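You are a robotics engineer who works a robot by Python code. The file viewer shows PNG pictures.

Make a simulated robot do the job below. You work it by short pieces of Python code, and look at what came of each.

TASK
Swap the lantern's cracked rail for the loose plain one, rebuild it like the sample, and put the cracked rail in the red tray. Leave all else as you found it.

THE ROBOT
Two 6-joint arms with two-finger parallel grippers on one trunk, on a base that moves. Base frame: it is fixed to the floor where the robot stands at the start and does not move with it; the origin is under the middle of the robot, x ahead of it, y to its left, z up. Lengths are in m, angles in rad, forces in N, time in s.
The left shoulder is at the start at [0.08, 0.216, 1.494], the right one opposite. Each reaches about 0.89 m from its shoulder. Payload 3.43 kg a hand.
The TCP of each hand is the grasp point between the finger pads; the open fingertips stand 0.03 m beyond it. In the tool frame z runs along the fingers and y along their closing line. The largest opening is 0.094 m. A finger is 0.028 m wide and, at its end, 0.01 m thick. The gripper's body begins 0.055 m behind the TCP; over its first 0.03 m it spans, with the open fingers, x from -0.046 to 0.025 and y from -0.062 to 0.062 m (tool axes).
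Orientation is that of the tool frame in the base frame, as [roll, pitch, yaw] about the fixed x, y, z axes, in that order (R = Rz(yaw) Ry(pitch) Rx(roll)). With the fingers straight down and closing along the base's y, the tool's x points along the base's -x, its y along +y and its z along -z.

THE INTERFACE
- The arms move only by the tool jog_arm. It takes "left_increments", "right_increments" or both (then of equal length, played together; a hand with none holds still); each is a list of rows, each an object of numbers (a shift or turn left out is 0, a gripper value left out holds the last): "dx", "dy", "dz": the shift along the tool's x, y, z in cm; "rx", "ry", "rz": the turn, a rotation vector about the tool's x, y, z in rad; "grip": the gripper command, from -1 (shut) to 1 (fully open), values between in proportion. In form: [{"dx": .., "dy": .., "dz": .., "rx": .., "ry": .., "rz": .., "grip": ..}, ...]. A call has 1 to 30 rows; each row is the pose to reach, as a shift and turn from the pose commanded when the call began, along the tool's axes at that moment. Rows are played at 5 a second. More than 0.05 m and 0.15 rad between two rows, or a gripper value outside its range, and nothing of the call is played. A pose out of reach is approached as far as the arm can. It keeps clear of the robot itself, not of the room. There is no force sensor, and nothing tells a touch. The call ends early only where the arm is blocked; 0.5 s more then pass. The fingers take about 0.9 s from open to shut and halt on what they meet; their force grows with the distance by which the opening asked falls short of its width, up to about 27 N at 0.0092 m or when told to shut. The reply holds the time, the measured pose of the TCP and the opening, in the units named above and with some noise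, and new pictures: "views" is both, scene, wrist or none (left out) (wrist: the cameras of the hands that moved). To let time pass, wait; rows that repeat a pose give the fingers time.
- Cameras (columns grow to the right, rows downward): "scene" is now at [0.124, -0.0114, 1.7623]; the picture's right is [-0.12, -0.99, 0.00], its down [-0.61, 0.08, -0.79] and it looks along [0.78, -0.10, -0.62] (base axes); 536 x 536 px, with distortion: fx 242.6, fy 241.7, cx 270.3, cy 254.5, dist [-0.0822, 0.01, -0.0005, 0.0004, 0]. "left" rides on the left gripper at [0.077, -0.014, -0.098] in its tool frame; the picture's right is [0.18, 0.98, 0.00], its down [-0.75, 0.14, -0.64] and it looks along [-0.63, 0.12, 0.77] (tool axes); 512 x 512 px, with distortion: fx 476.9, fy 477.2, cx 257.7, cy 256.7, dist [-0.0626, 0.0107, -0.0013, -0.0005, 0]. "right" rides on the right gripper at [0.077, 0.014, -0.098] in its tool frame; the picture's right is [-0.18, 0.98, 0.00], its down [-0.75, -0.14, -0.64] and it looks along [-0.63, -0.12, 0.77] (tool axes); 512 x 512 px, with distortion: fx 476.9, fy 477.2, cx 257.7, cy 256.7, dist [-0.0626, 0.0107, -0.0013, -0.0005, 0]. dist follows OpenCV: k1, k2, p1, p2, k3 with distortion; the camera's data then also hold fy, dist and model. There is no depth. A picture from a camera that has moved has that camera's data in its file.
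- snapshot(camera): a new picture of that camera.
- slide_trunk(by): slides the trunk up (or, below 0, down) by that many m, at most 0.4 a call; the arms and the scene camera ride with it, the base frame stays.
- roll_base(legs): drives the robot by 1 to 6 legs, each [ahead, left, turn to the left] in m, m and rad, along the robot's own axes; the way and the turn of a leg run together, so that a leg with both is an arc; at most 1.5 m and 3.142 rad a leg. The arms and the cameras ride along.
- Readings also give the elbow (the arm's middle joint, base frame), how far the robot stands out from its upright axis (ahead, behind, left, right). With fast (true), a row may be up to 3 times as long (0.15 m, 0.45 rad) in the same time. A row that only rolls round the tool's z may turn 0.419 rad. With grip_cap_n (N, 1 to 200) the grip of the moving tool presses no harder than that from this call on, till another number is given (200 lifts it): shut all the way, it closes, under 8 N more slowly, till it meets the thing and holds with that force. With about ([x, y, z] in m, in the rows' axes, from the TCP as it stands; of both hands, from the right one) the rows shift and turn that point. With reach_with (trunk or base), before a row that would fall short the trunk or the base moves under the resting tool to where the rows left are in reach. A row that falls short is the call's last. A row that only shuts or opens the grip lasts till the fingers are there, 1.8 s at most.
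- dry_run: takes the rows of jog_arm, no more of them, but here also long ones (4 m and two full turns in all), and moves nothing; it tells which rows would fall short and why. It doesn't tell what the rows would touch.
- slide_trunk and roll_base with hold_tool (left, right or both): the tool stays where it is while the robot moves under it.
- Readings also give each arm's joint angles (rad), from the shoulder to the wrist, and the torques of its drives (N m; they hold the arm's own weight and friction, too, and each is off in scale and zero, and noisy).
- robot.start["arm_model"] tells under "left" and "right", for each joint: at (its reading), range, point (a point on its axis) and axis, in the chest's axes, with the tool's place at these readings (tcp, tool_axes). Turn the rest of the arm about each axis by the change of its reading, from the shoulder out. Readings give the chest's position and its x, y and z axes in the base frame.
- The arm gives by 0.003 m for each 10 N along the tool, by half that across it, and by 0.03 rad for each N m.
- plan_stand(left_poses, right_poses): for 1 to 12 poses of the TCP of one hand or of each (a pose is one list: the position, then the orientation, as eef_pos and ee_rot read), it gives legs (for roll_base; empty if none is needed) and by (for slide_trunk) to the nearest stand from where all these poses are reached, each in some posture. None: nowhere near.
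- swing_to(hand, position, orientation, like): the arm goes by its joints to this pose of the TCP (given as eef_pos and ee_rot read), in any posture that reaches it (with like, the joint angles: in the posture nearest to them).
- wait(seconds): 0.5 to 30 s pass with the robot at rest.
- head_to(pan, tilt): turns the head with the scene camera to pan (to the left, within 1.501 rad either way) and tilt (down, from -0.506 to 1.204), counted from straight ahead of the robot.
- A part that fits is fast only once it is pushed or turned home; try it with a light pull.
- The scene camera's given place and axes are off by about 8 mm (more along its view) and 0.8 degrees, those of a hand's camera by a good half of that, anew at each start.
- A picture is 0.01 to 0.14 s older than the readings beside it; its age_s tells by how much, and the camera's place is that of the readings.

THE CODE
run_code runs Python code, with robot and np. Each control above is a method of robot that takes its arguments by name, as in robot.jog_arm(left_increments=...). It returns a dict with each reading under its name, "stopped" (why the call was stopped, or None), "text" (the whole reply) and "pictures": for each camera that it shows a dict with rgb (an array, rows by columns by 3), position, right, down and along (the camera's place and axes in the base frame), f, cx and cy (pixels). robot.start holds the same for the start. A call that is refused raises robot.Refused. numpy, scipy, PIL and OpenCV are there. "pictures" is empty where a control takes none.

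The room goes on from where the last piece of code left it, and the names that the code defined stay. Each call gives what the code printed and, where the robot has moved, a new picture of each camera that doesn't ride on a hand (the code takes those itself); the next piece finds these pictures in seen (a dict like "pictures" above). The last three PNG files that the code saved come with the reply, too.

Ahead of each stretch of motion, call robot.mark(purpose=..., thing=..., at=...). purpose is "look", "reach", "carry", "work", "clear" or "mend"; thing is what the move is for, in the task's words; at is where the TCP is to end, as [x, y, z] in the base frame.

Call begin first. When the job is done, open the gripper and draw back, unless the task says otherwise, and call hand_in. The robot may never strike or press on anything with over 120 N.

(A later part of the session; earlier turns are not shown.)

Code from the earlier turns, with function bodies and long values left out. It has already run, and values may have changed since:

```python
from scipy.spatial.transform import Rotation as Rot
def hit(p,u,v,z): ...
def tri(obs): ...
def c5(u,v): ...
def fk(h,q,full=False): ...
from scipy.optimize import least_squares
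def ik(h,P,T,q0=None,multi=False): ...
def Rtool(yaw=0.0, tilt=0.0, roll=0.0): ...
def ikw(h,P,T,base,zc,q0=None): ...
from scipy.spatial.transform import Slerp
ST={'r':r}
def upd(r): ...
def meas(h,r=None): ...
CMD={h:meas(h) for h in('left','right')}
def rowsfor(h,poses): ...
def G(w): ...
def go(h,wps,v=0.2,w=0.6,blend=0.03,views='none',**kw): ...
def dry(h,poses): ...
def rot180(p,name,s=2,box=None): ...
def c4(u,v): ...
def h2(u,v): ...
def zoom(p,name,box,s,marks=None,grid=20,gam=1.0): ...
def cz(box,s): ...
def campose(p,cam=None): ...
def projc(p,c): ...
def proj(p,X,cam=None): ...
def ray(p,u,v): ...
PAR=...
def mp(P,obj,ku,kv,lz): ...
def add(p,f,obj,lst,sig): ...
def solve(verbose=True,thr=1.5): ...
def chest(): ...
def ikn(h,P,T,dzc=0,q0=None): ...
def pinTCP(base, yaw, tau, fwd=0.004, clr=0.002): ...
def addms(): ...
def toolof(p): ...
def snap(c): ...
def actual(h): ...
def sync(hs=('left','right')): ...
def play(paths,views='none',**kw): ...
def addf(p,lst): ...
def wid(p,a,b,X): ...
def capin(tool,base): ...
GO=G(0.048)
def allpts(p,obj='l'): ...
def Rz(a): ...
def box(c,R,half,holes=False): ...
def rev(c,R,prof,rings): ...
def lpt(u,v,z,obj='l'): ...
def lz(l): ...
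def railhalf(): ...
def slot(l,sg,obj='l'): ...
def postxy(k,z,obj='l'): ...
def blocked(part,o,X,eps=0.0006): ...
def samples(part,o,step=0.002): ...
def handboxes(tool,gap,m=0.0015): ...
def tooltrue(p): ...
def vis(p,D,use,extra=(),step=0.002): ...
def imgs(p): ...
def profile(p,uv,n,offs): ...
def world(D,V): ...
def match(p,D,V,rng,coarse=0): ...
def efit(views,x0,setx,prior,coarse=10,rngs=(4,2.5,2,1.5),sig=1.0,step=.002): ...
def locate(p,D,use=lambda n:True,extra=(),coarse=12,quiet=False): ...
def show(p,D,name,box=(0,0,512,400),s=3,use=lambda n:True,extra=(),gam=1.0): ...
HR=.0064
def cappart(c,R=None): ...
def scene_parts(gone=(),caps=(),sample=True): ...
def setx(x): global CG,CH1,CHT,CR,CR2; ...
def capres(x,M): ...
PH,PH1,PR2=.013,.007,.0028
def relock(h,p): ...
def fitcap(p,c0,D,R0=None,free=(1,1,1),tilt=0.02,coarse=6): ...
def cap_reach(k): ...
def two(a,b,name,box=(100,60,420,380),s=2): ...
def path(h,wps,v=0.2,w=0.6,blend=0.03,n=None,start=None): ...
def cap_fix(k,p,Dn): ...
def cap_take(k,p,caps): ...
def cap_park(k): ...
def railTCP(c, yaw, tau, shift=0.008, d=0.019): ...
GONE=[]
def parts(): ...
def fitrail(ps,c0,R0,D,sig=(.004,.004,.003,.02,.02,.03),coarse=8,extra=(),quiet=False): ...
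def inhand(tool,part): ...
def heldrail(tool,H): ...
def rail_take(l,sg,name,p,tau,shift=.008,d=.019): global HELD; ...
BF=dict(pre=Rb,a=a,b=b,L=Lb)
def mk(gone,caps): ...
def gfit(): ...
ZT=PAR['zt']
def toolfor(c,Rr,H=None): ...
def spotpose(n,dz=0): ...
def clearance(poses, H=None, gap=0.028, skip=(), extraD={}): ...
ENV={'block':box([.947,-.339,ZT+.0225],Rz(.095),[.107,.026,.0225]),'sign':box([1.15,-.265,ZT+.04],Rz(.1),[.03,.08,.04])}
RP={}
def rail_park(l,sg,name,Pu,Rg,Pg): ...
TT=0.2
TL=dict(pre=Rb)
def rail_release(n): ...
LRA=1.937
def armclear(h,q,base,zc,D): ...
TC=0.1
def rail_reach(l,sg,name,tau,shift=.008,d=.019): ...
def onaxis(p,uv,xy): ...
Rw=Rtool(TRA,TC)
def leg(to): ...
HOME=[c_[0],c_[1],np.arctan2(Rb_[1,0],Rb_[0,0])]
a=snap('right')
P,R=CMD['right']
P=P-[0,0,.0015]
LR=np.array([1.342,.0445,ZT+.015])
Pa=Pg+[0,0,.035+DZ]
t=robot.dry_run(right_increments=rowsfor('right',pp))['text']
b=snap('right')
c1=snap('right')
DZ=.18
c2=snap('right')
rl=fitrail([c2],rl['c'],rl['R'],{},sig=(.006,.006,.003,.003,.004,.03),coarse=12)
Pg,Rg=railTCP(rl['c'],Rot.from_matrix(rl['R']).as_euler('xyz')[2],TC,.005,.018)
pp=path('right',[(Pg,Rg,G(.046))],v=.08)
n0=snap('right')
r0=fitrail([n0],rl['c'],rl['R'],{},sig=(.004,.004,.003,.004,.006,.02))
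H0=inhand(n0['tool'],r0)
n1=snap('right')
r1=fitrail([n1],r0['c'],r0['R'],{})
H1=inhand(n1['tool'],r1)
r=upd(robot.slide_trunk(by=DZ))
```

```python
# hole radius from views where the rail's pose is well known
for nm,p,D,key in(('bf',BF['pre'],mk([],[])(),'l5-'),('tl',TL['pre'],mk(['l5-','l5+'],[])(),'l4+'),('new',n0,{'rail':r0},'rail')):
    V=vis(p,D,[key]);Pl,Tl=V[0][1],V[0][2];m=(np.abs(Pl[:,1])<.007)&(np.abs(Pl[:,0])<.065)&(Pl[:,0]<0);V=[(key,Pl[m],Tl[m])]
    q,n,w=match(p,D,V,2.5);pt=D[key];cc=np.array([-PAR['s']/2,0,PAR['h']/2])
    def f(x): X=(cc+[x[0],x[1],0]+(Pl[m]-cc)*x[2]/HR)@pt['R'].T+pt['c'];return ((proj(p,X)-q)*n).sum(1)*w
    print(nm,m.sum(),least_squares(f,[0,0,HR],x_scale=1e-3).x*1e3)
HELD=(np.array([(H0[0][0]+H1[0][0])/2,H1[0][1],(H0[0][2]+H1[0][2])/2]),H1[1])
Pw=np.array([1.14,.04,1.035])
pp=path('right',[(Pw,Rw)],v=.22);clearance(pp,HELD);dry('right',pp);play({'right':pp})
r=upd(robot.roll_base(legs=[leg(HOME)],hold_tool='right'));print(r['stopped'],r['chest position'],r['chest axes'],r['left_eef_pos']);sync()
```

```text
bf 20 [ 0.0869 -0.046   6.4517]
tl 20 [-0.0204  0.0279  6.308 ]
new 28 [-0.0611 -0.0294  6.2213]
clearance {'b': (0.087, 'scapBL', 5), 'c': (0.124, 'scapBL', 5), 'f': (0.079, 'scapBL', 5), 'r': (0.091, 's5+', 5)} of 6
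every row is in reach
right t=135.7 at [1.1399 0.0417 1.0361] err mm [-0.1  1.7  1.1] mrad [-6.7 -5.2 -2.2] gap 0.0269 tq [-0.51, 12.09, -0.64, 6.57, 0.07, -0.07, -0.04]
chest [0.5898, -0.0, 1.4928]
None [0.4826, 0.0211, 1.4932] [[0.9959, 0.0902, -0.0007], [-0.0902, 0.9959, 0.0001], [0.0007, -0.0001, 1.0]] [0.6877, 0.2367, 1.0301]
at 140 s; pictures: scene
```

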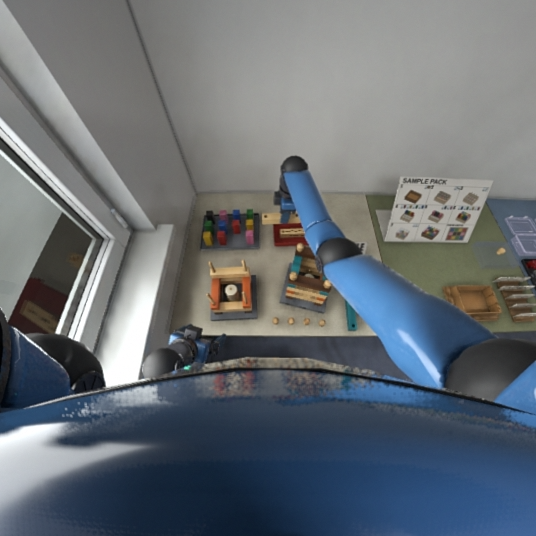

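```python
ZTIP=lz(6)+PH
def above(l,sg,gap): c,Rr=slot(l,sg);return np.r_[c[:2],ZTIP+gap+PAR['h']/2],Rr
Ph,Rh=toolfor(*above(3,-1,.007));print(Ph)
pp=path('right',[([1.09,.06,1.066],Rw),([1.0,.09,1.07],Rw),(np.r_[Ph[:2]+[.012,-.006],1.066],Rh),(Ph,Rh,None,.06)],v=.2,blend=.025)
clearance(pp,HELD);t=robot.dry_run(right_increments=rowsfor('right',pp))['text'];print(t);assert t.startswith('every')
robot.mark(purpose='carry',thing='loose plain rail',at=Ph.tolist())
play({'right':pp})
CAND=[ENV['candle']]
def align(l,sg,Hsig=(.001,.0004,.001,.006,.005,.005),coarse=10,useleft=True,name=True):
    global HELD
    pr=snap('right');pl=snap('left');D=parts();stat=lambda n:n!='rail' and n not in MOVED
    hr=heldrail(pr['tool'],HELD)
    locate(pr,D,use=stat,extra=CAND+[hr],coarse=coarse)
    hb=handboxes(tooltrue(pr),pr['gap'],.003);hr=heldrail(tooltrue(pr),HELD)
    if useleft: locate(pl,D,use=stat,extra=CAND+hb+[hr],coarse=6,quiet=True)
    else: pl['adj']=np.zeros(6)
    H0=HELD;D=dict(D)
    def setx(x):
        global HELD
        pr['adj']=x[:6].copy();pl['adj']=x[6:12].copy();HELD=(H0[0]+H0[1]@x[12:15],H0[1]@Rot.from_rotvec(x[15:]).as_matrix());D['rail']=heldrail(tooltrue(pr),HELD)
    sg_=np.r_[[.002]*3+[.004]*3,[.002]*3+[.004]*3,np.array(Hsig)/3]
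    use=lambda n:n not in MOVED and n[0]!='s'
    x,sd,info=efit([(pr,lambda:D,use,CAND)]+([(pl,lambda:D,use,CAND+hb)] if useleft else []),np.r_[pr['adj'],pl['adj'],np.zeros(6)],setx,lambda x:x/sg_,0,rngs=(4,2.5,1.5),step=.003)
    rl=D['rail'];c,Rr=slot(l,sg)
    offs=[Rr.T@(rl['c']+rl['R']@[s*PAR['s']/2,0,-PAR['h']/2]-np.r_[(c+Rr@[s*PAR['s']/2,0,0])[:2],ZTIP]) for s in(-1,1)]
    print(info,'dH',np.round(x[12:]*1e3,1),'\nhole-tip mm (along,left,up) near',np.round(offs[0]*1e3,1),'far',np.round(offs[1]*1e3,1),'rot mrad',np.round(Rot.from_matrix(Rr.T@rl['R']).as_rotvec()*1e3,1),'true-CMD',np.round((tooltrue(pr)[0]-CMD['right'][0])*1e3,1))
    if name: show(pr,D,'a.png',s=2,extra=CAND);show(pl,D,'b.png',(40,100,400,350),4,extra=CAND+hb)
    return pr,pl,offs
MOVED=set()
pr,pl,offs=align(3,-1)
```

```text
[0.8335 0.1946 1.0469]
clearance {'b': (0.092, 'scapBL', 0), 'c': (0.124, 'scapBL', 0), 'f': (0.037, 'postFR', 10), 'r': (0.007, 'postFL', 11)} of 12
every row is in reach
right t=142.4 at [0.8333 0.1937 1.0458] err mm [-0.2 -0.9 -1.1] mrad [-0.5 -4.9 -1.9] gap 0.0269 tq [-0.18, 12.8, -0.93, 7.14, -0.01, 0.17, -0.01]
chest [0.4811, 0.0222, 1.4935]
locate right n 722/740 med 0.22 true TCP [0.8334 0.1948 1.0458] true-read mm [ 0.   1.1 -0. ] mrad [-1.2  6.5  0.5] sd [0.3 0.5 0.2 1.5 1.1 1. ]
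n 2097/2154 med 0.24 dH [ 0.6 -0.2 -0.1  0.4 -4.5 -1.1] 
hole-tip mm (along,left,up) near [0.9 0.2 5.6] far [ 0.9 -0.2  5.9] rot mrad [ 2.2 -3.2 -3.2] true-CMD [-0.1  0.3 -1.2]
at 142 s; pictures: scene, a.png, b.png
```

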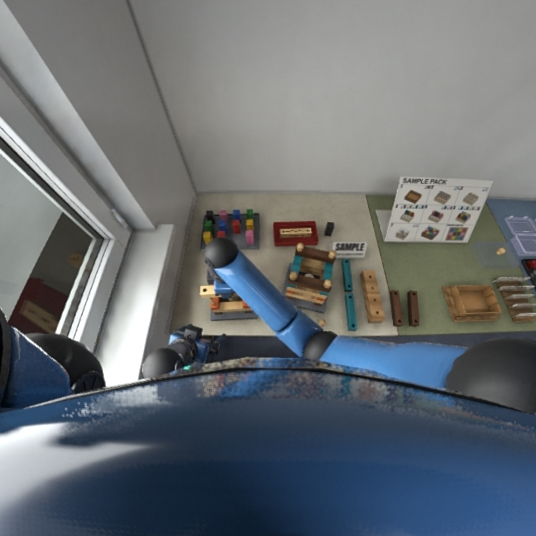

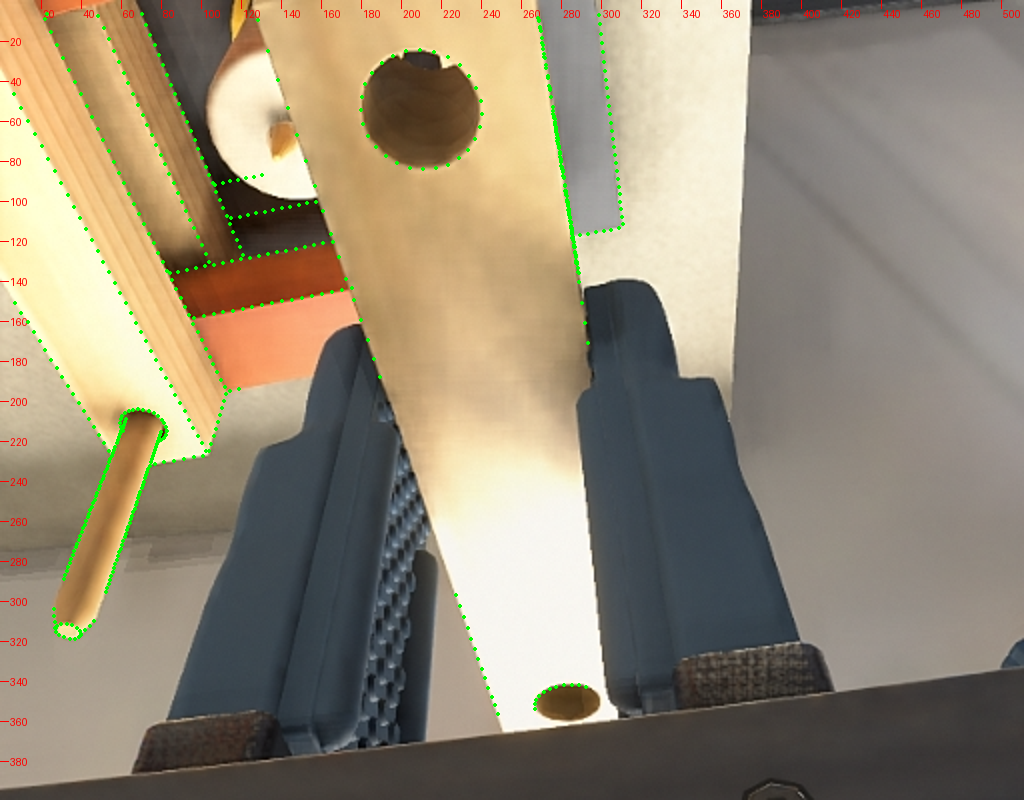

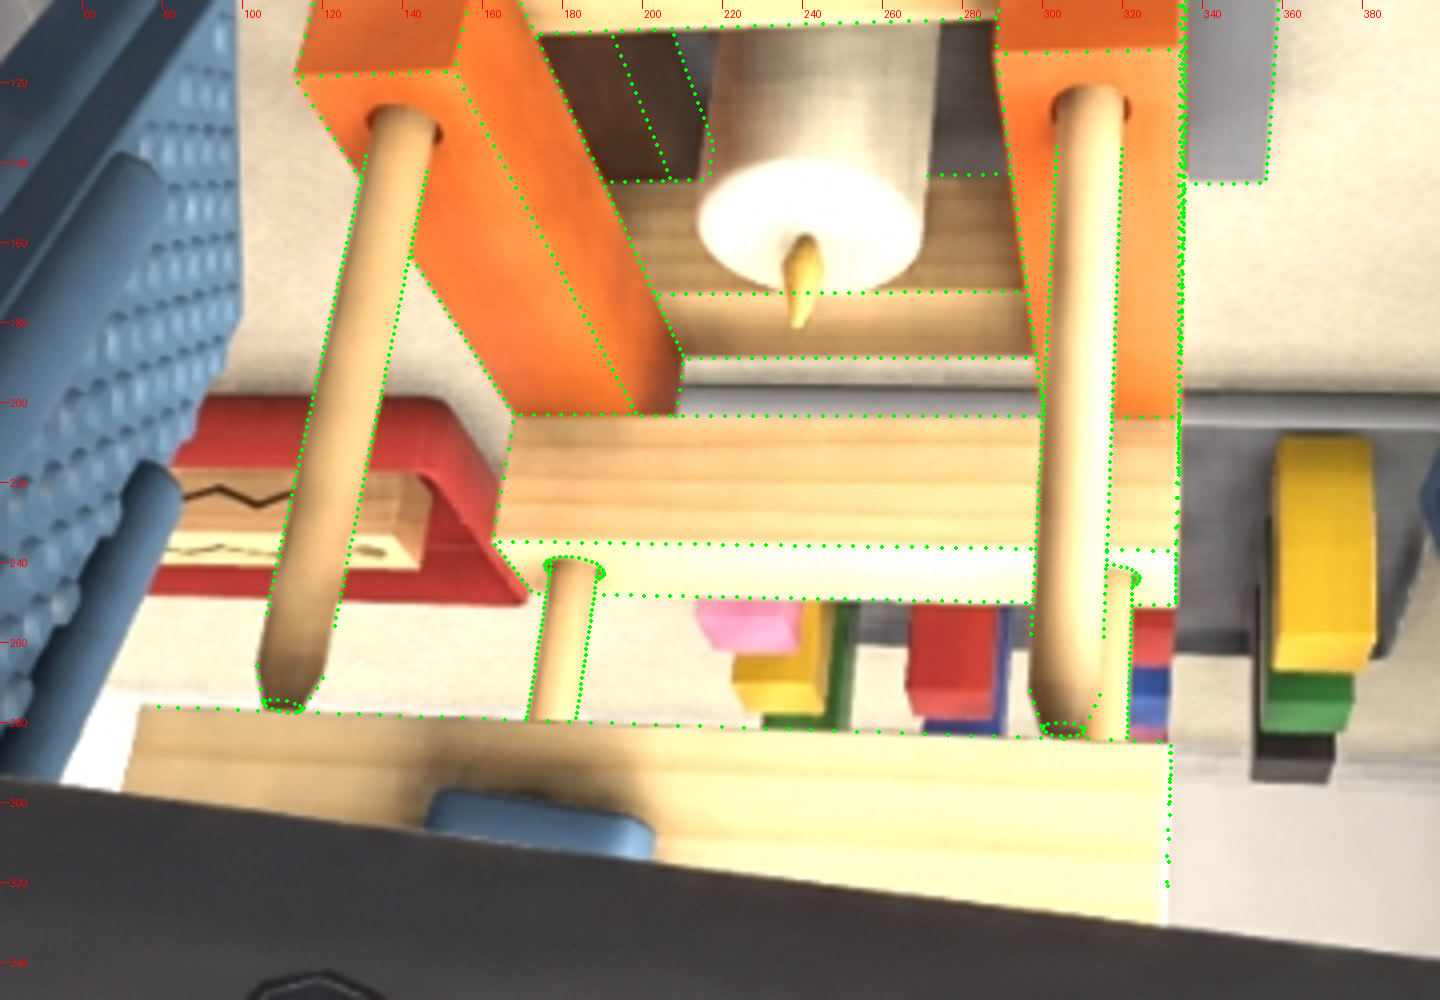

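```python
def thread(l,sg,name,pr):
    relock('right',pr)
    P1,R1=toolfor(*above(l,sg,.003));P2,R2_=toolfor(*above(l,sg,-.016));c,Rr=slot(l,sg);P3,R3_=toolfor(c-[0,0,.0006],Rr)
    robot.mark(purpose='work',thing=name,at=P3.tolist())
    r=play({'right':path('right',[(P1,R1,None,.02),(P2,R2_,None,.03)],blend=.002)})
    e=(actual('right')[0][2]+meas('right')[0][2])/2-P2[2]
    if r['stopped'] or e>.004: print('NOT THREADED',e);return False
    r=play({'right':path('right',[(P3+[0,0,.008],R3_,None,.07),(P3,R3_,None,.03)],blend=.002)})
    return not r['stopped']
ok=thread(3,-1,'loose plain rail',pr);print(ok)
pr,pl,offs=align(3,-1,coarse=5);print('seat gap mm',[(o[2]+ZTIP-lz(3))*1e3 for o in offs])
```

```text
right t=143.7 at [0.8333 0.1927 1.0249] err mm [-0.2 -1.5  0.9] mrad [ 4.6 -2.4  4.5] gap 0.0269 tq [-0.54, 12.85, -0.64, 6.56, 0.07, 0.09, -0.07]
chest [0.4813, 0.0221, 1.4934]
right t=145.8 at [0.8326 0.1926 0.9383] err mm [-0.8 -1.5  1.7] mrad [ 0.6 -3.3  5.5] gap 0.0269 tq [-0.92, 13.08, -0.99, 6.5, -0.07, 0.14, 0.07]
chest [0.481, 0.0221, 1.4935]
True
locate right n 355/370 med 0.22 true TCP [0.8327 0.193  0.9381] true-read mm [ 0.1  0.4 -0.3] mrad [ 2.2  1.7 -3.3] sd [0.  0.1 0.1 0.5 0.4 0.8]
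n 1566/1621 med 0.25 dH [ 0.2 -0.1 -0.2  0.1  0.3 -0.3] 
hole-tip mm (along,left,up) near [  -0.5    0.4 -102.5] far [  -0.5    0.5 -102.2] rot mrad [-2.2 -1.9  0.8] true-CMD [-0.5 -0.9  1.2]
seat gap mm [np.float64(0.2853226680660237), np.float64(0.49920724456831156)]
at 146 s; pictures: scene, a.png, b.png
```

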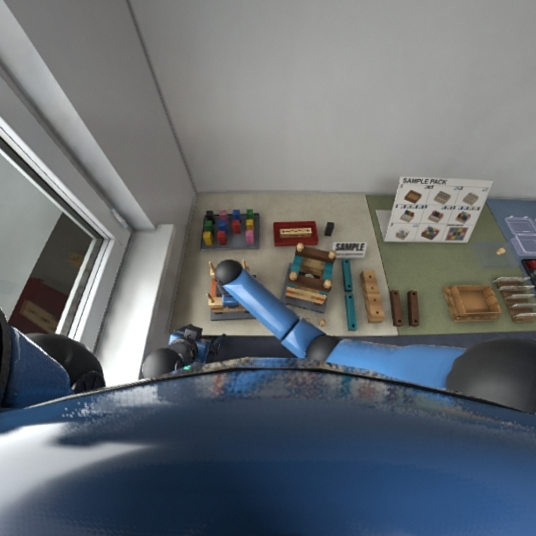

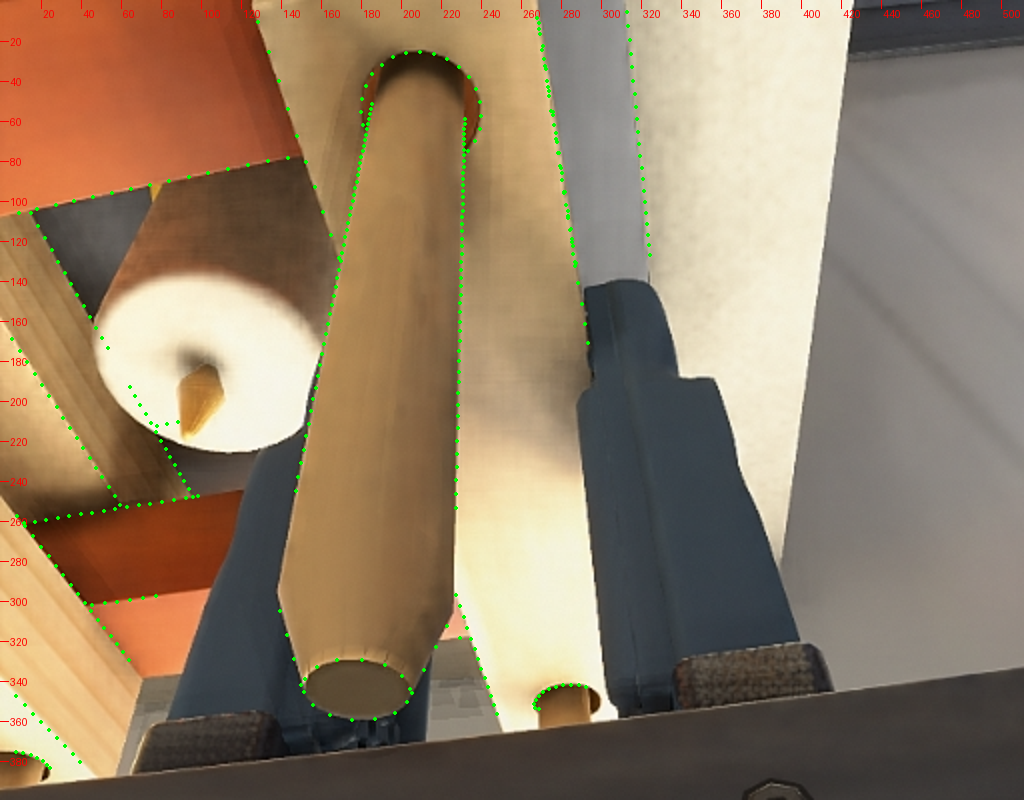

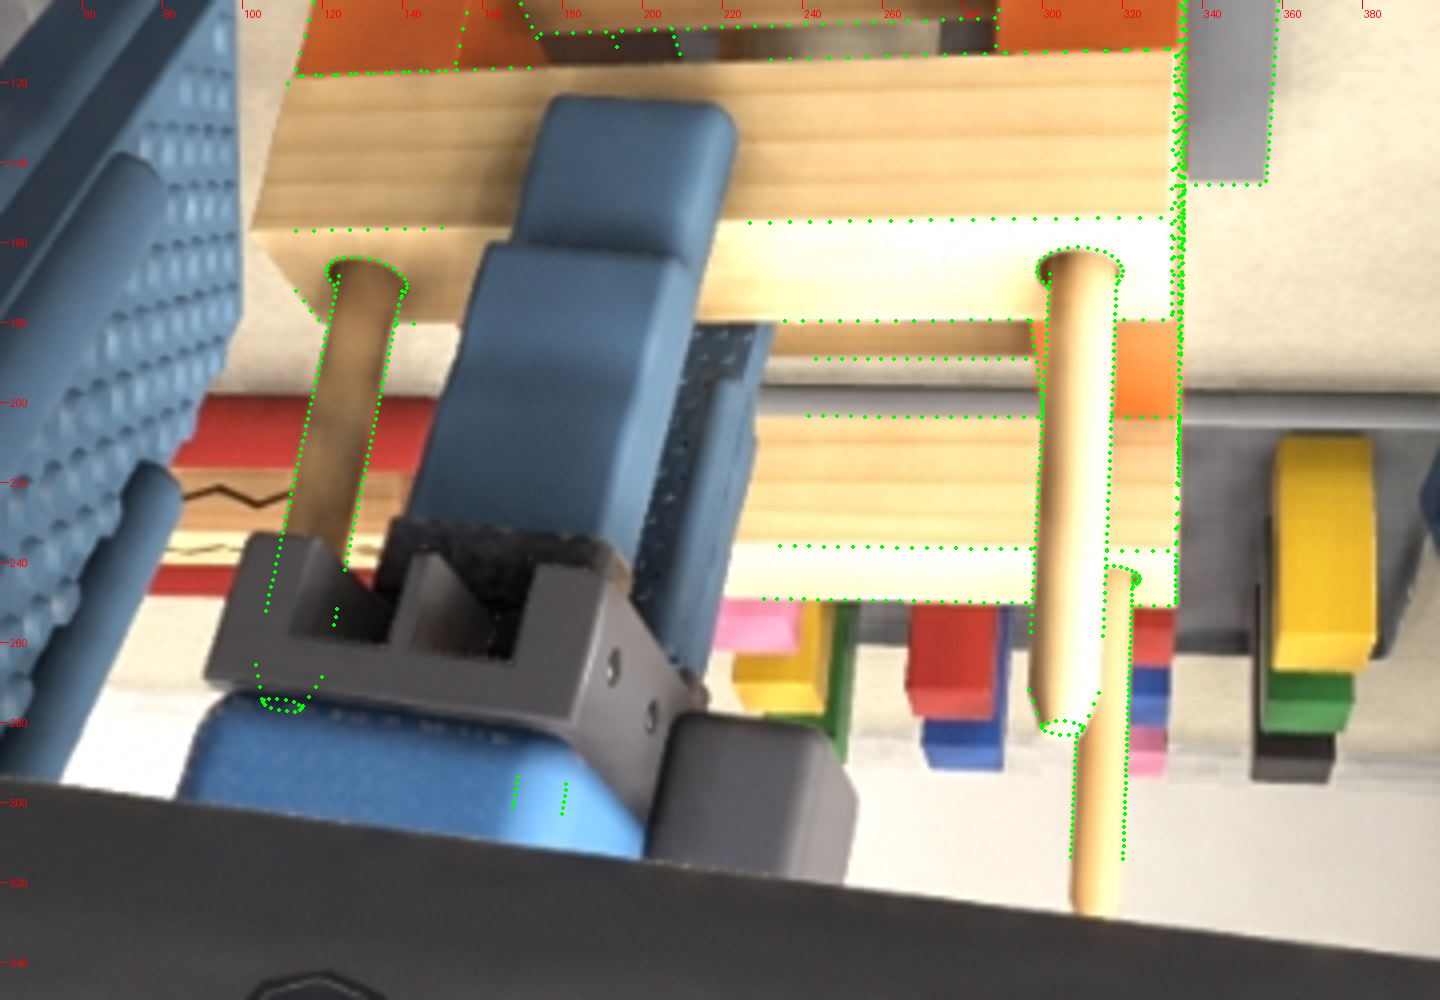

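```python
def seat_release(l,sg,name,gap=.046):
    P,R=CMD['right'];robot.mark(purpose='clear',thing=name,at=np.r_[P[:2],1.05].tolist())
    play({'right':[(P,R,G(gap))]});n='l%d%s'%(l,'+' if sg>0 else '-');GONE.remove(n);MOVED.add(n)
    p=snap('right');D=parts();D.pop(n);locate(p,D,use=lambda m:m not in MOVED,extra=CAND+[box(*slot(l,sg),railhalf())],coarse=4);rl=fitrail([p],*slot(l,sg),D,sig=(.002,.002,.0005,.003,.003,.02),coarse=4)
    relock('right',p);return p
def yawof(R): return np.arctan2(R[1,0],R[0,0])
def fetch(n,name,tau,shift=.008,d=.019):
    P,R=CMD['right'];rl=RP[n]['rail'];c=np.r_[rl['c'][:2],ZT+PAR['h']/2];Pg,Rg=railTCP(c,yawof(rl['R']),tau,shift,d)
    Rm=Slerp([0,1],Rot.from_matrix([R,Rg]));m=lambda t:Rm(t).as_matrix()
    wp=[(np.r_[P[:2],1.055],R,None,.14),([min(P[0],.89)+.01,.02,1.068],m(.3),GO)]
    if Pg[1]<-.3: wp+=[([.885,-.23,1.068],m(.7),GO),(Pg+[0,.02,.11],Rg,GO)]
    else: wp+=[(np.r_[Pg[:2],1.068],Rg,GO)]
    wp+=[(Pg+[0,0,.04],Rg,GO,.22),(Pg,Rg,GO,.08)]
    pp=path('right',wp,v=.24,w=.7,blend=.025);E={k:v for k,v in ENV.items() if k!=n+'p'}
    clearance(pp,None,.048,extraD=E,skip=list(MOVED));t=robot.dry_run(right_increments=rowsfor('right',pp[:30]))['text'];print(t,len(pp));assert t.startswith('every')
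    robot.mark(purpose='reach',thing=name,at=Pg.tolist());play({'right':pp})
    p=snap('right');r0=fitrail([p],c,Rz(yawof(rl['R'])),{},sig=(.004,.004,.003,.003,.005,.02),coarse=14);return p,r0
def regrip(n,p,r0,tau,shift=.008,d=.019):
    global HELD
    CMD['right']=p['tool'];Pg,Rg=railTCP(r0['c'],yawof(r0['R']),tau,shift,d);e=Pg-p['tool'][0];print('corr mm',e*1e3)
    play({'right':([(Pg,Rg,None)] if np.linalg.norm(e)>.0008 else [])+[(Pg,Rg,-1)]})
    q=snap('right');assert .024<q['gap']<.029
    Hn=(Rg.T@(r0['c']-Pg),Rg.T@r0['R']);h0=heldrail(q['tool'],Hn);r1=fitrail([q],h0['c'],h0['R'],{},sig=(.001,.001,.0004,.003,.002,.01),coarse=5)
    HELD=inhand(q['tool'],r1);print('held',HELD[0],Rot.from_matrix(HELD[1]).as_rotvec());ENV.pop(n+'p');return q
p=seat_release(3,-1,'loose plain rail')
p,r0=fetch('l4-','right teal rail',TT);show(p,{'rail':r0},'a.png',s=2);zoom(snap('left'),'b.png',(0,0,512,400),2)
```

```text
right t=146.6 at [0.8327 0.1927 0.9381] err mm [-0.7 -1.4  1.4] mrad [-0.2 -3.7  5.6] gap 0.0461 tq [-0.54, 12.13, -0.79, 6.98, 0.05, 0.1, -0.09]
chest [0.4812, 0.0221, 1.4934]
locate right n 557/576 med 0.27 true TCP [0.833  0.1935 0.9375] true-read mm [ 0.4  0.7 -0.6] mrad [ 1.6  1.2 -6.8] sd [0.  0.1 0.1 0.5 0.3 0.7]
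rail [0.8313 0.2026 0.9114] moved mm/mrad [-0.6  0.5  0.3 -2.   2.7 -0.6] sd [0.1 0.  0.2 1.8 2.2 0.6] n 205/205 med 0.25
clearance {'b': (0.012, 'postFR', 0), 'c': (0.03, 'postFR', 0), 'f': (0.025, 'block', 24)} of 25
every row is in reach 25
right t=152.0 at [ 0.8629 -0.2533  0.8246] err mm [ 4.6 -0.7  1.3] mrad [ 0.4 -1.8  8.1] gap 0.0481 tq [-1.36, 3.7, -1.37, 7.17, -0.07, 0.21, -0.04]
chest [0.4812, 0.022, 1.4935]
rail [ 0.8725 -0.2503  0.7981] moved mm/mrad [ 0.4  1.5  0.2 -0.7  4.3  1.6] sd [0.1 0.1 0.1 3.  1.5 0.6] n 208/208 med 0.26
at 152 s; pictures: scene, a.png, b.png
```

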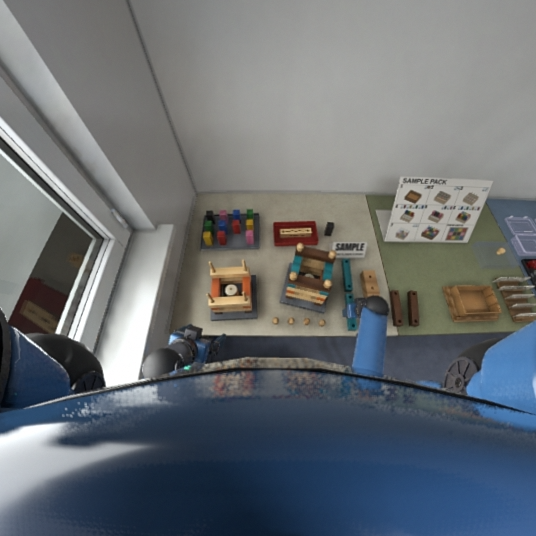

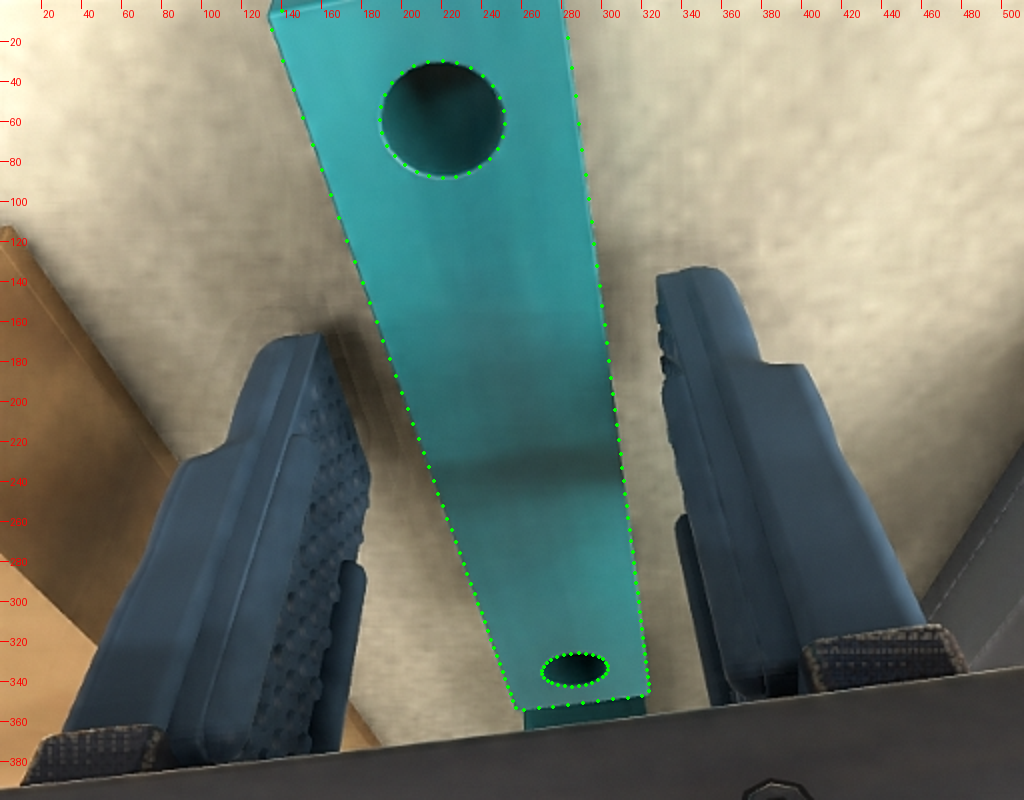

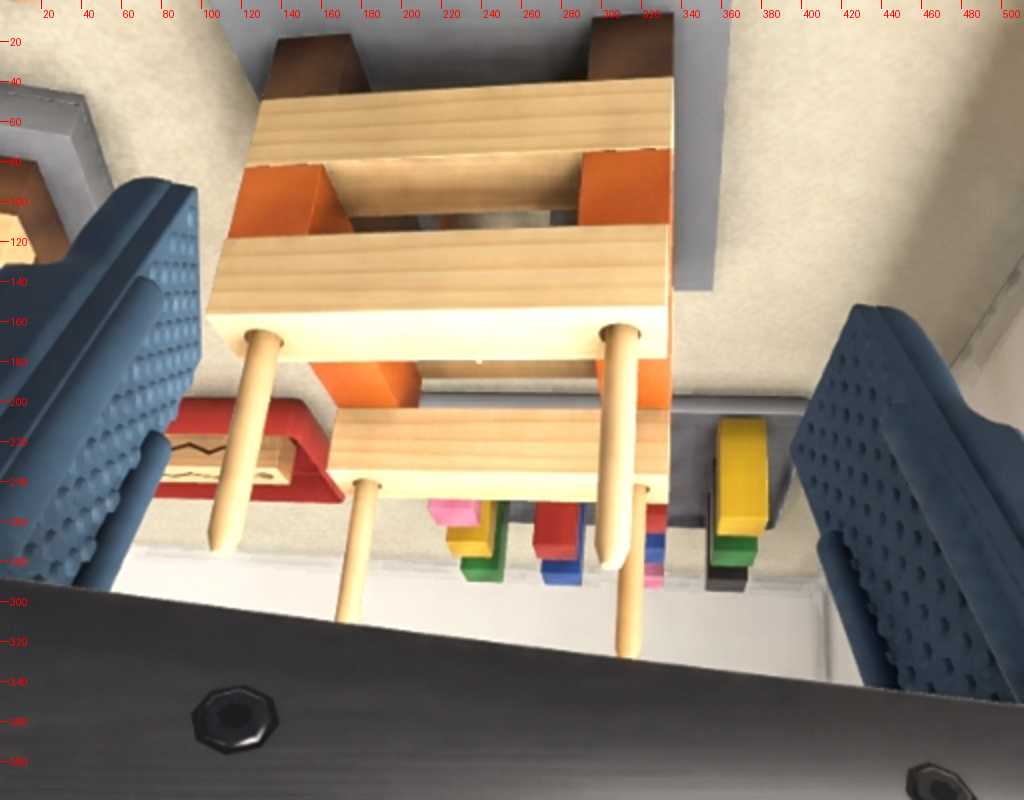

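```python
def bring(l,sg,name,ff=(.003,0,0)):
    P,R=CMD['right'];Ph,Rh=toolfor(*above(l,sg,.009));Ph=Ph+ff
    Rm=Slerp([0,1],Rot.from_matrix([R,Rh]));m=lambda t:Rm(t).as_matrix()
    wp=[(P+[0,0,.03],R,None,.1)]
    if P[1]<-.3: wp+=[(P+[0,.02,.11],R),([.885,-.23,1.08],m(.35))]
    else: wp+=[(np.r_[P[:2],1.08],R)]
    wp+=[([min(Ph[0],.89)+.01,.02,1.08],m(.75)),(np.r_[Ph[:2],1.072],Rh),(Ph,Rh,None,.06)]
    pp=path('right',wp,v=.23,w=.7,blend=.025)
    clearance(pp[:-2],HELD,extraD=ENV);t=robot.dry_run(right_increments=rowsfor('right',pp[:30]))['text'];print(t,len(pp));assert t.startswith('every')
    robot.mark(purpose='carry',thing=name,at=Ph.tolist());play({'right':pp})
q=regrip('l4-',p,r0,TT)
bring(4,-1,'right teal rail')
pr,pl,offs=align(4,-1)
```

```text
corr mm [-4.3079  2.2154 -1.1327]
right t=153.1 at [ 0.8584 -0.2508  0.8234] err mm [-0.2  0.3 -0. ] mrad [-0.4 -4.1 -0.8] gap 0.0269 tq [-0.74, 2.6, -0.78, 6.55, 0.04, 0.07, 0.01]
chest [0.481, 0.022, 1.4935]
rail [ 0.8723 -0.25    0.7974] moved mm/mrad [-0.2  0.1 -0.7 -3.7  2.4 -1.7] sd [0.1 0.  0.1 2.3 1.6 0.8] n 157/157 med 0.27
held [-0.0083  0.0001  0.0283] [ 0.0019 -2.935  -0.0066]
clearance {'b': (0.054, 's2-', 0), 'c': (0.105, 'block', 0), 'f': (0.036, 'scapFR', 10), 'r': (0.02, 'l4+p', 1)} of 17
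every row is in reach 19
right t=157.4 at [0.8874 0.1541 1.0475] err mm [ 1.4  0.4 -1.3] mrad [ 1.2  3.7 -6.4] gap 0.0269 tq [-1.17, 13.17, -0.6, 7.21, -0.22, 0.25, 0.02]
chest [0.4812, 0.0223, 1.4935]
locate right n 876/885 med 0.23 true TCP [0.8873 0.1534 1.0466] true-read mm [-0.1 -0.7 -0.9] mrad [4.  0.4 1.8] sd [0.3 0.2 0.2 0.9 0.8 0.5]
n 1716/1765 med 0.25 dH [ 0.   0.1 -0.   1.   1.5 -0.4] 
hole-tip mm (along,left,up) near [ 3.9 -0.4  7.1] far [ 3.9 -1.   6.5] rot mrad [ 6.7  5.  -5.2] true-CMD [ 1.2 -0.3 -2.1]
at 157 s; pictures: scene, a.png, b.png
```

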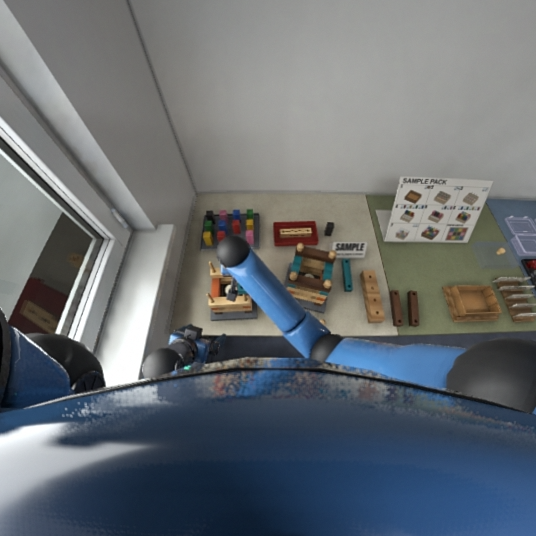

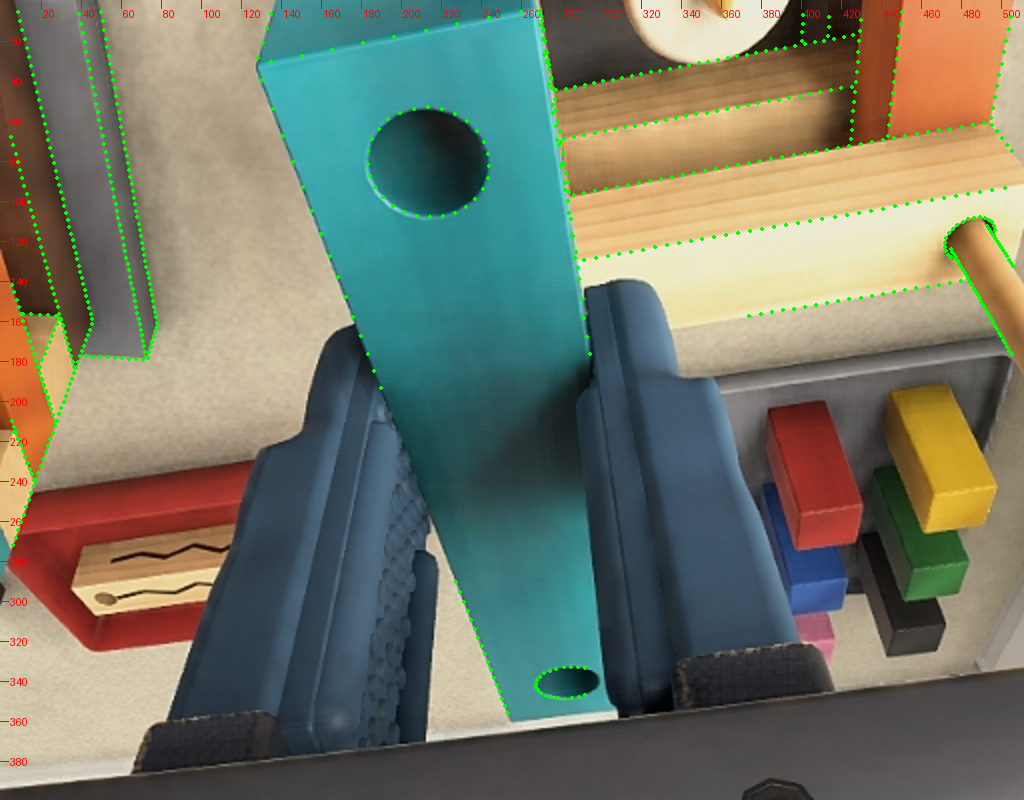

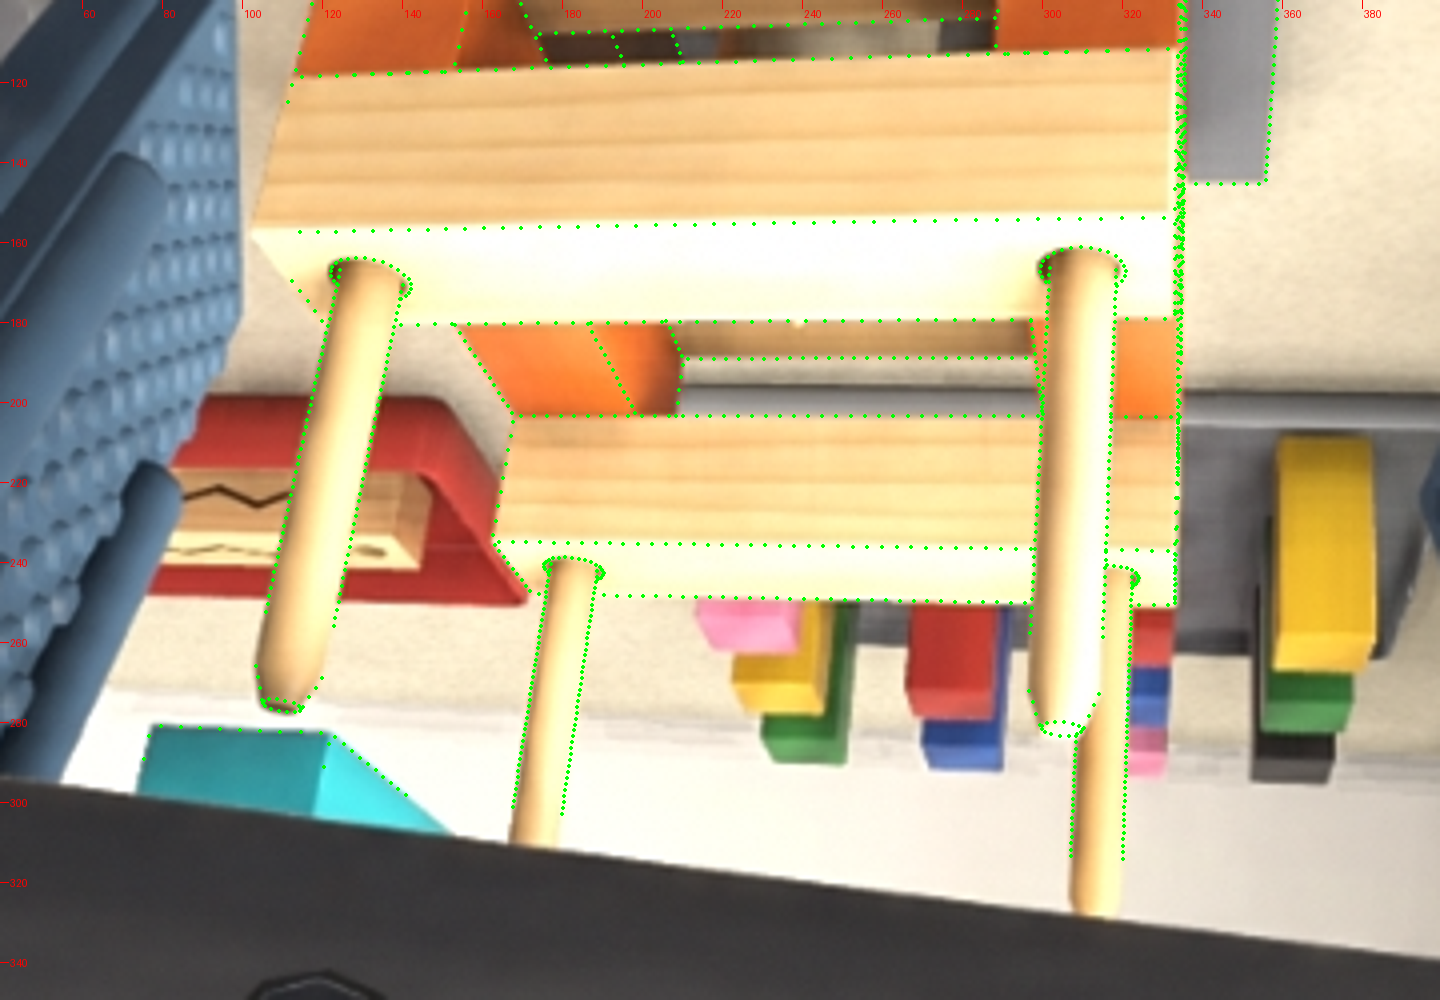

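```python
ok=thread(4,-1,'right teal rail',pr);print(ok)
pr,pl,offs=align(4,-1,coarse=5);print('seat gap mm',[(o[2]+ZTIP-lz(4))*1e3 for o in offs])
```

```text
right t=158.8 at [0.8815 0.155  1.024 ] err mm [-1.5  1.4  0.2] mrad [-5.4 -5.6  4.2] gap 0.0269 tq [-1.2, 11.71, -0.8, 7.04, -0.34, 0.21, 0.06]
chest [0.4812, 0.0222, 1.4934]
right t=160.3 at [0.883  0.1541 0.9679] err mm [0.  0.4 1.6] mrad [-5.5 -3.6  2.8] gap 0.0269 tq [-0.4, 10.75, -0.54, 6.58, -0.12, 0.29, -0.02]
chest [0.4811, 0.022, 1.4935]
True
locate right n 649/665 med 0.25 true TCP [0.8825 0.154  0.9673] true-read mm [-0.5 -0.1 -0.6] mrad [ 2.2 -1.8  0.2] sd [0.  0.1 0.1 0.4 0.2 0.5]
n 1545/1586 med 0.24 dH [-0.   0.   0.1  0.9 -0.1  0.3] 
hole-tip mm (along,left,up) near [ -1.    0.3 -71.9] far [ -1.    0.3 -71.3] rot mrad [-5.1 -5.2  0.7] true-CMD [-1.3  0.3  1.6]
seat gap mm [np.float64(0.9002023981948826), np.float64(1.4923626282455915)]
at 160 s; pictures: scene, a.png, b.png
```

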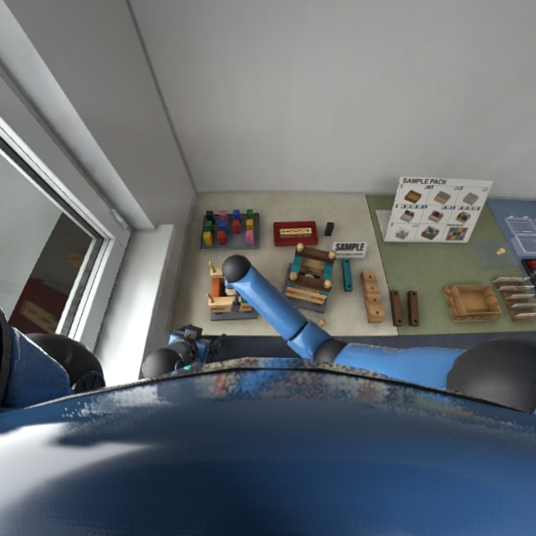

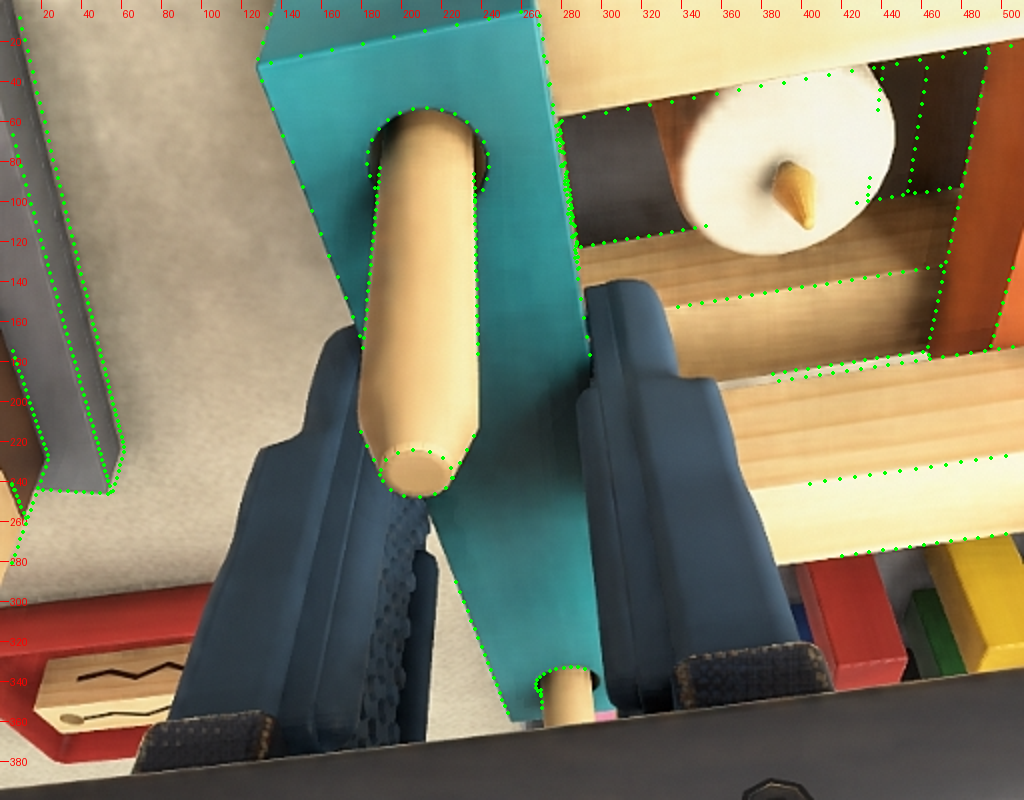

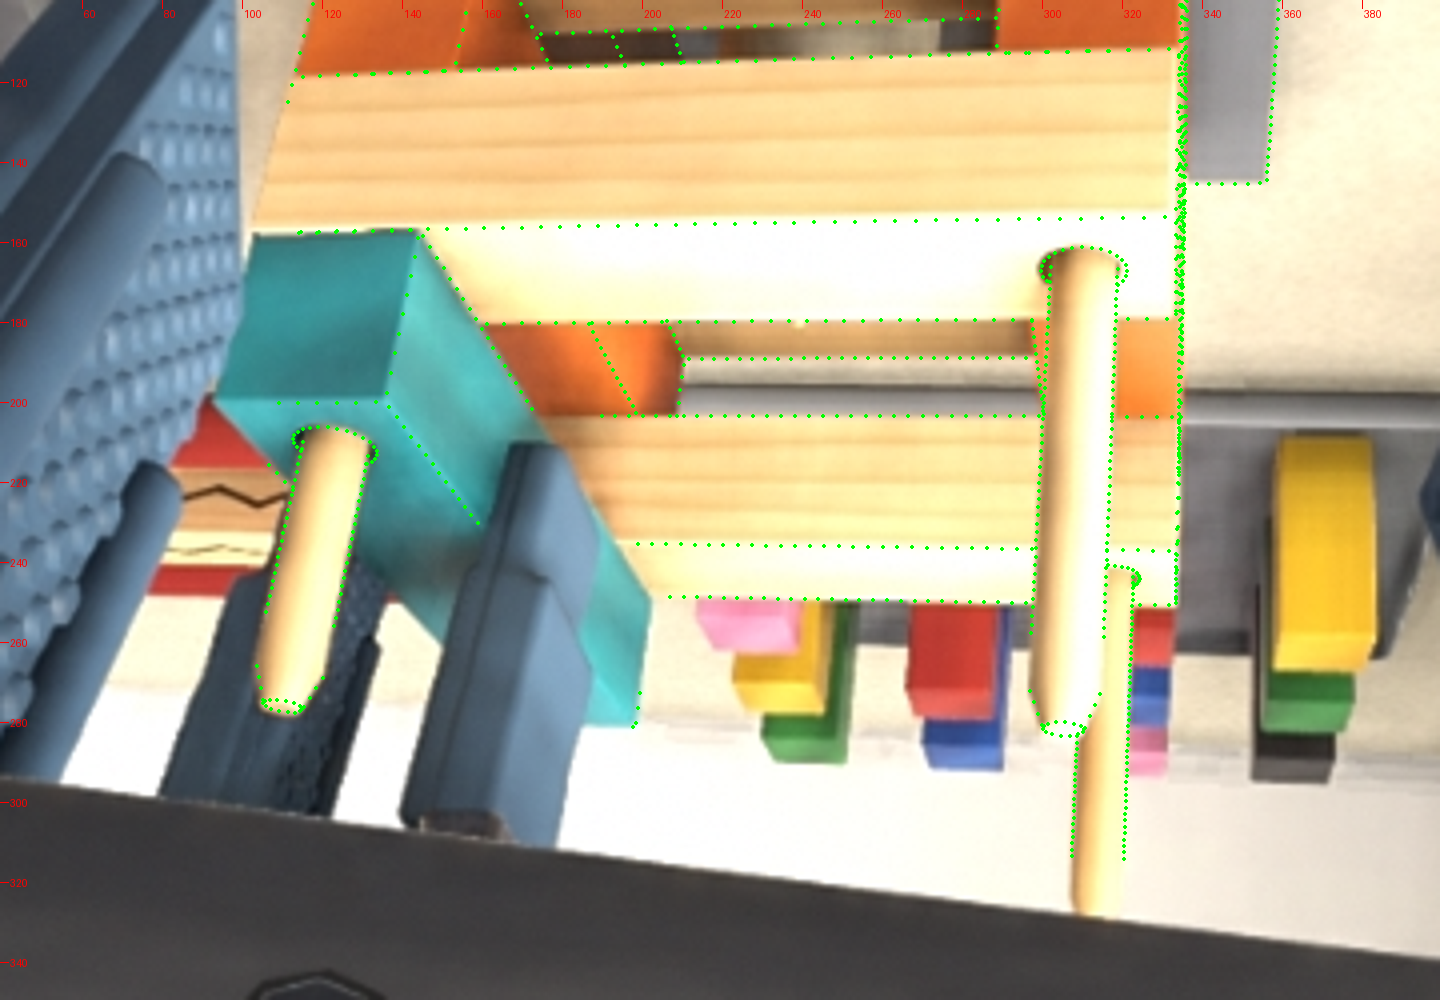

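```python
def seat_release(l,sg,name,offs,gap=.046):
    P,R=CMD['right'];c,Rr=slot(l,sg);o=np.mean(offs,0);o[2]+=ZTIP-lz(l);P=P-Rr@(o*[.7,.7,1])
    robot.mark(purpose='clear',thing=name,at=np.r_[P[:2],1.05].tolist())
    play({'right':([(P,R,None)] if np.linalg.norm(o)>.001 else [])+[(P,R,G(gap))]});n='l%d%s'%(l,'+' if sg>0 else '-');GONE.remove(n);MOVED.add(n)
    p=snap('right');D=parts();D.pop(n);locate(p,D,use=lambda m:m not in MOVED,extra=CAND+[box(*slot(l,sg),railhalf())],coarse=4);rl=fitrail([p],*slot(l,sg),D,sig=(.002,.002,.001,.003,.003,.02),coarse=4)
    relock('right',p);return p
p=seat_release(4,-1,'right teal rail',offs)
p,r0=fetch('l4+','left teal rail',TT);show(p,{'rail':r0},'c.png',s=1)
q=regrip('l4+',p,r0,TT)
bring(4,1,'left teal rail',ff=(0,0,.001))
pr,pl,offs=align(4,1)
```

```text
right t=161.4 at [0.8838 0.1543 0.9643] err mm [ 0.1  0.8 -0.9] mrad [-4.8 -0.9  2.9] gap 0.0459 tq [-1.39, 11.32, -1.02, 7.24, -0.36, 0.3, 0.04]
chest [0.4813, 0.022, 1.4934]
locate right n 592/611 med 0.24 true TCP [0.8839 0.153  0.9649] true-read mm [ 0.1 -1.3  0.6] mrad [ 2.4 -2.7 -0.9] sd [0.  0.1 0.1 0.4 0.2 0.5]
rail [0.8967 0.1563 0.9412] moved mm/mrad [-0.1  0.3  0.3 -0.4  2.4  2.5] sd [0.1 0.1 0.1 2.9 1.7 0.6] n 178/178 med 0.24
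clearance {'b': (0.028, 'postFR', 0), 'c': (0.053, 'postFR', 0), 'f': (0.018, 'block', 19)} of 21
every row is in reach 21
right t=165.9 at [ 1.0181 -0.2441  0.8263] err mm [-1.1 -0.4  3. ] mrad [-0.7 -0.7  1. ] gap 0.0483 tq [-0.76, 11.13, -0.96, 6.62, -0.04, 0.27, -0.03]
chest [0.4814, 0.022, 1.4935]
rail [ 1.031  -0.2431  0.7979] moved mm/mrad [-2.1  0.1 -0.  -2.9 10.9 -0.3] sd [0.1 0.  0.1 1.7 1.5 0.6] n 296/297 med 0.25
corr mm [-0.9903  0.3306 -3.0577]
right t=166.9 at [ 1.0167 -0.2426  0.8228] err mm [-0.4  1.1 -0.5] mrad [-0.4 -1.4  1.4] gap 0.0272 tq [-0.72, 10.92, -0.54, 5.82, -0.11, -0.04, -0.02]
chest [0.4811, 0.022, 1.4935]
rail [ 1.0311 -0.2417  0.7972] moved mm/mrad [ 0.4  0.2 -0.3 -1.1 -0.3 -1.9] sd [0.1 0.  0.1 2.  1.3 0.8] n 156/157 med 0.25
held [-0.009   0.0002  0.028 ] [ 0.0022 -2.931  -0.006 ]
clearance {'b': (0.028, 's2-', 0), 'c': (0.066, 's4-', 1), 'f': (0.028, 'block', 0), 'r': (0.014, 'sign', 0)} of 20
every row is in reach 22
right t=171.8 at [0.8659 0.268  1.0463] err mm [ 1.4  2.1 -3. ] mrad [-2.6  1.1 -4.2] gap 0.0272 tq [-1.39, 16.34, -0.61, 6.73, -0.25, 0.29, -0.02]
chest [0.4814, 0.0224, 1.4935]
locate right n 349/377 med 0.26 true TCP [0.8661 0.2647 1.0466] true-read mm [ 0.3 -3.3  0.3] mrad [8.4 4.3 2. ] sd [0.6 0.6 0.5 2.1 1.9 1.3]
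n 1581/1608 med 0.26 dH [ 0.1 -0.  -0.2 -0.1 -0.3 -0.6] 
hole-tip mm (along,left,up) near [-0.  -0.3  7.4] far [-0.  -0.4  7.6] rot mrad [ 2.9 -1.6 -1.2] true-CMD [-0.1 -0.4 -2.4]
at 172 s; pictures: scene, c.png, a.png, b.png
```

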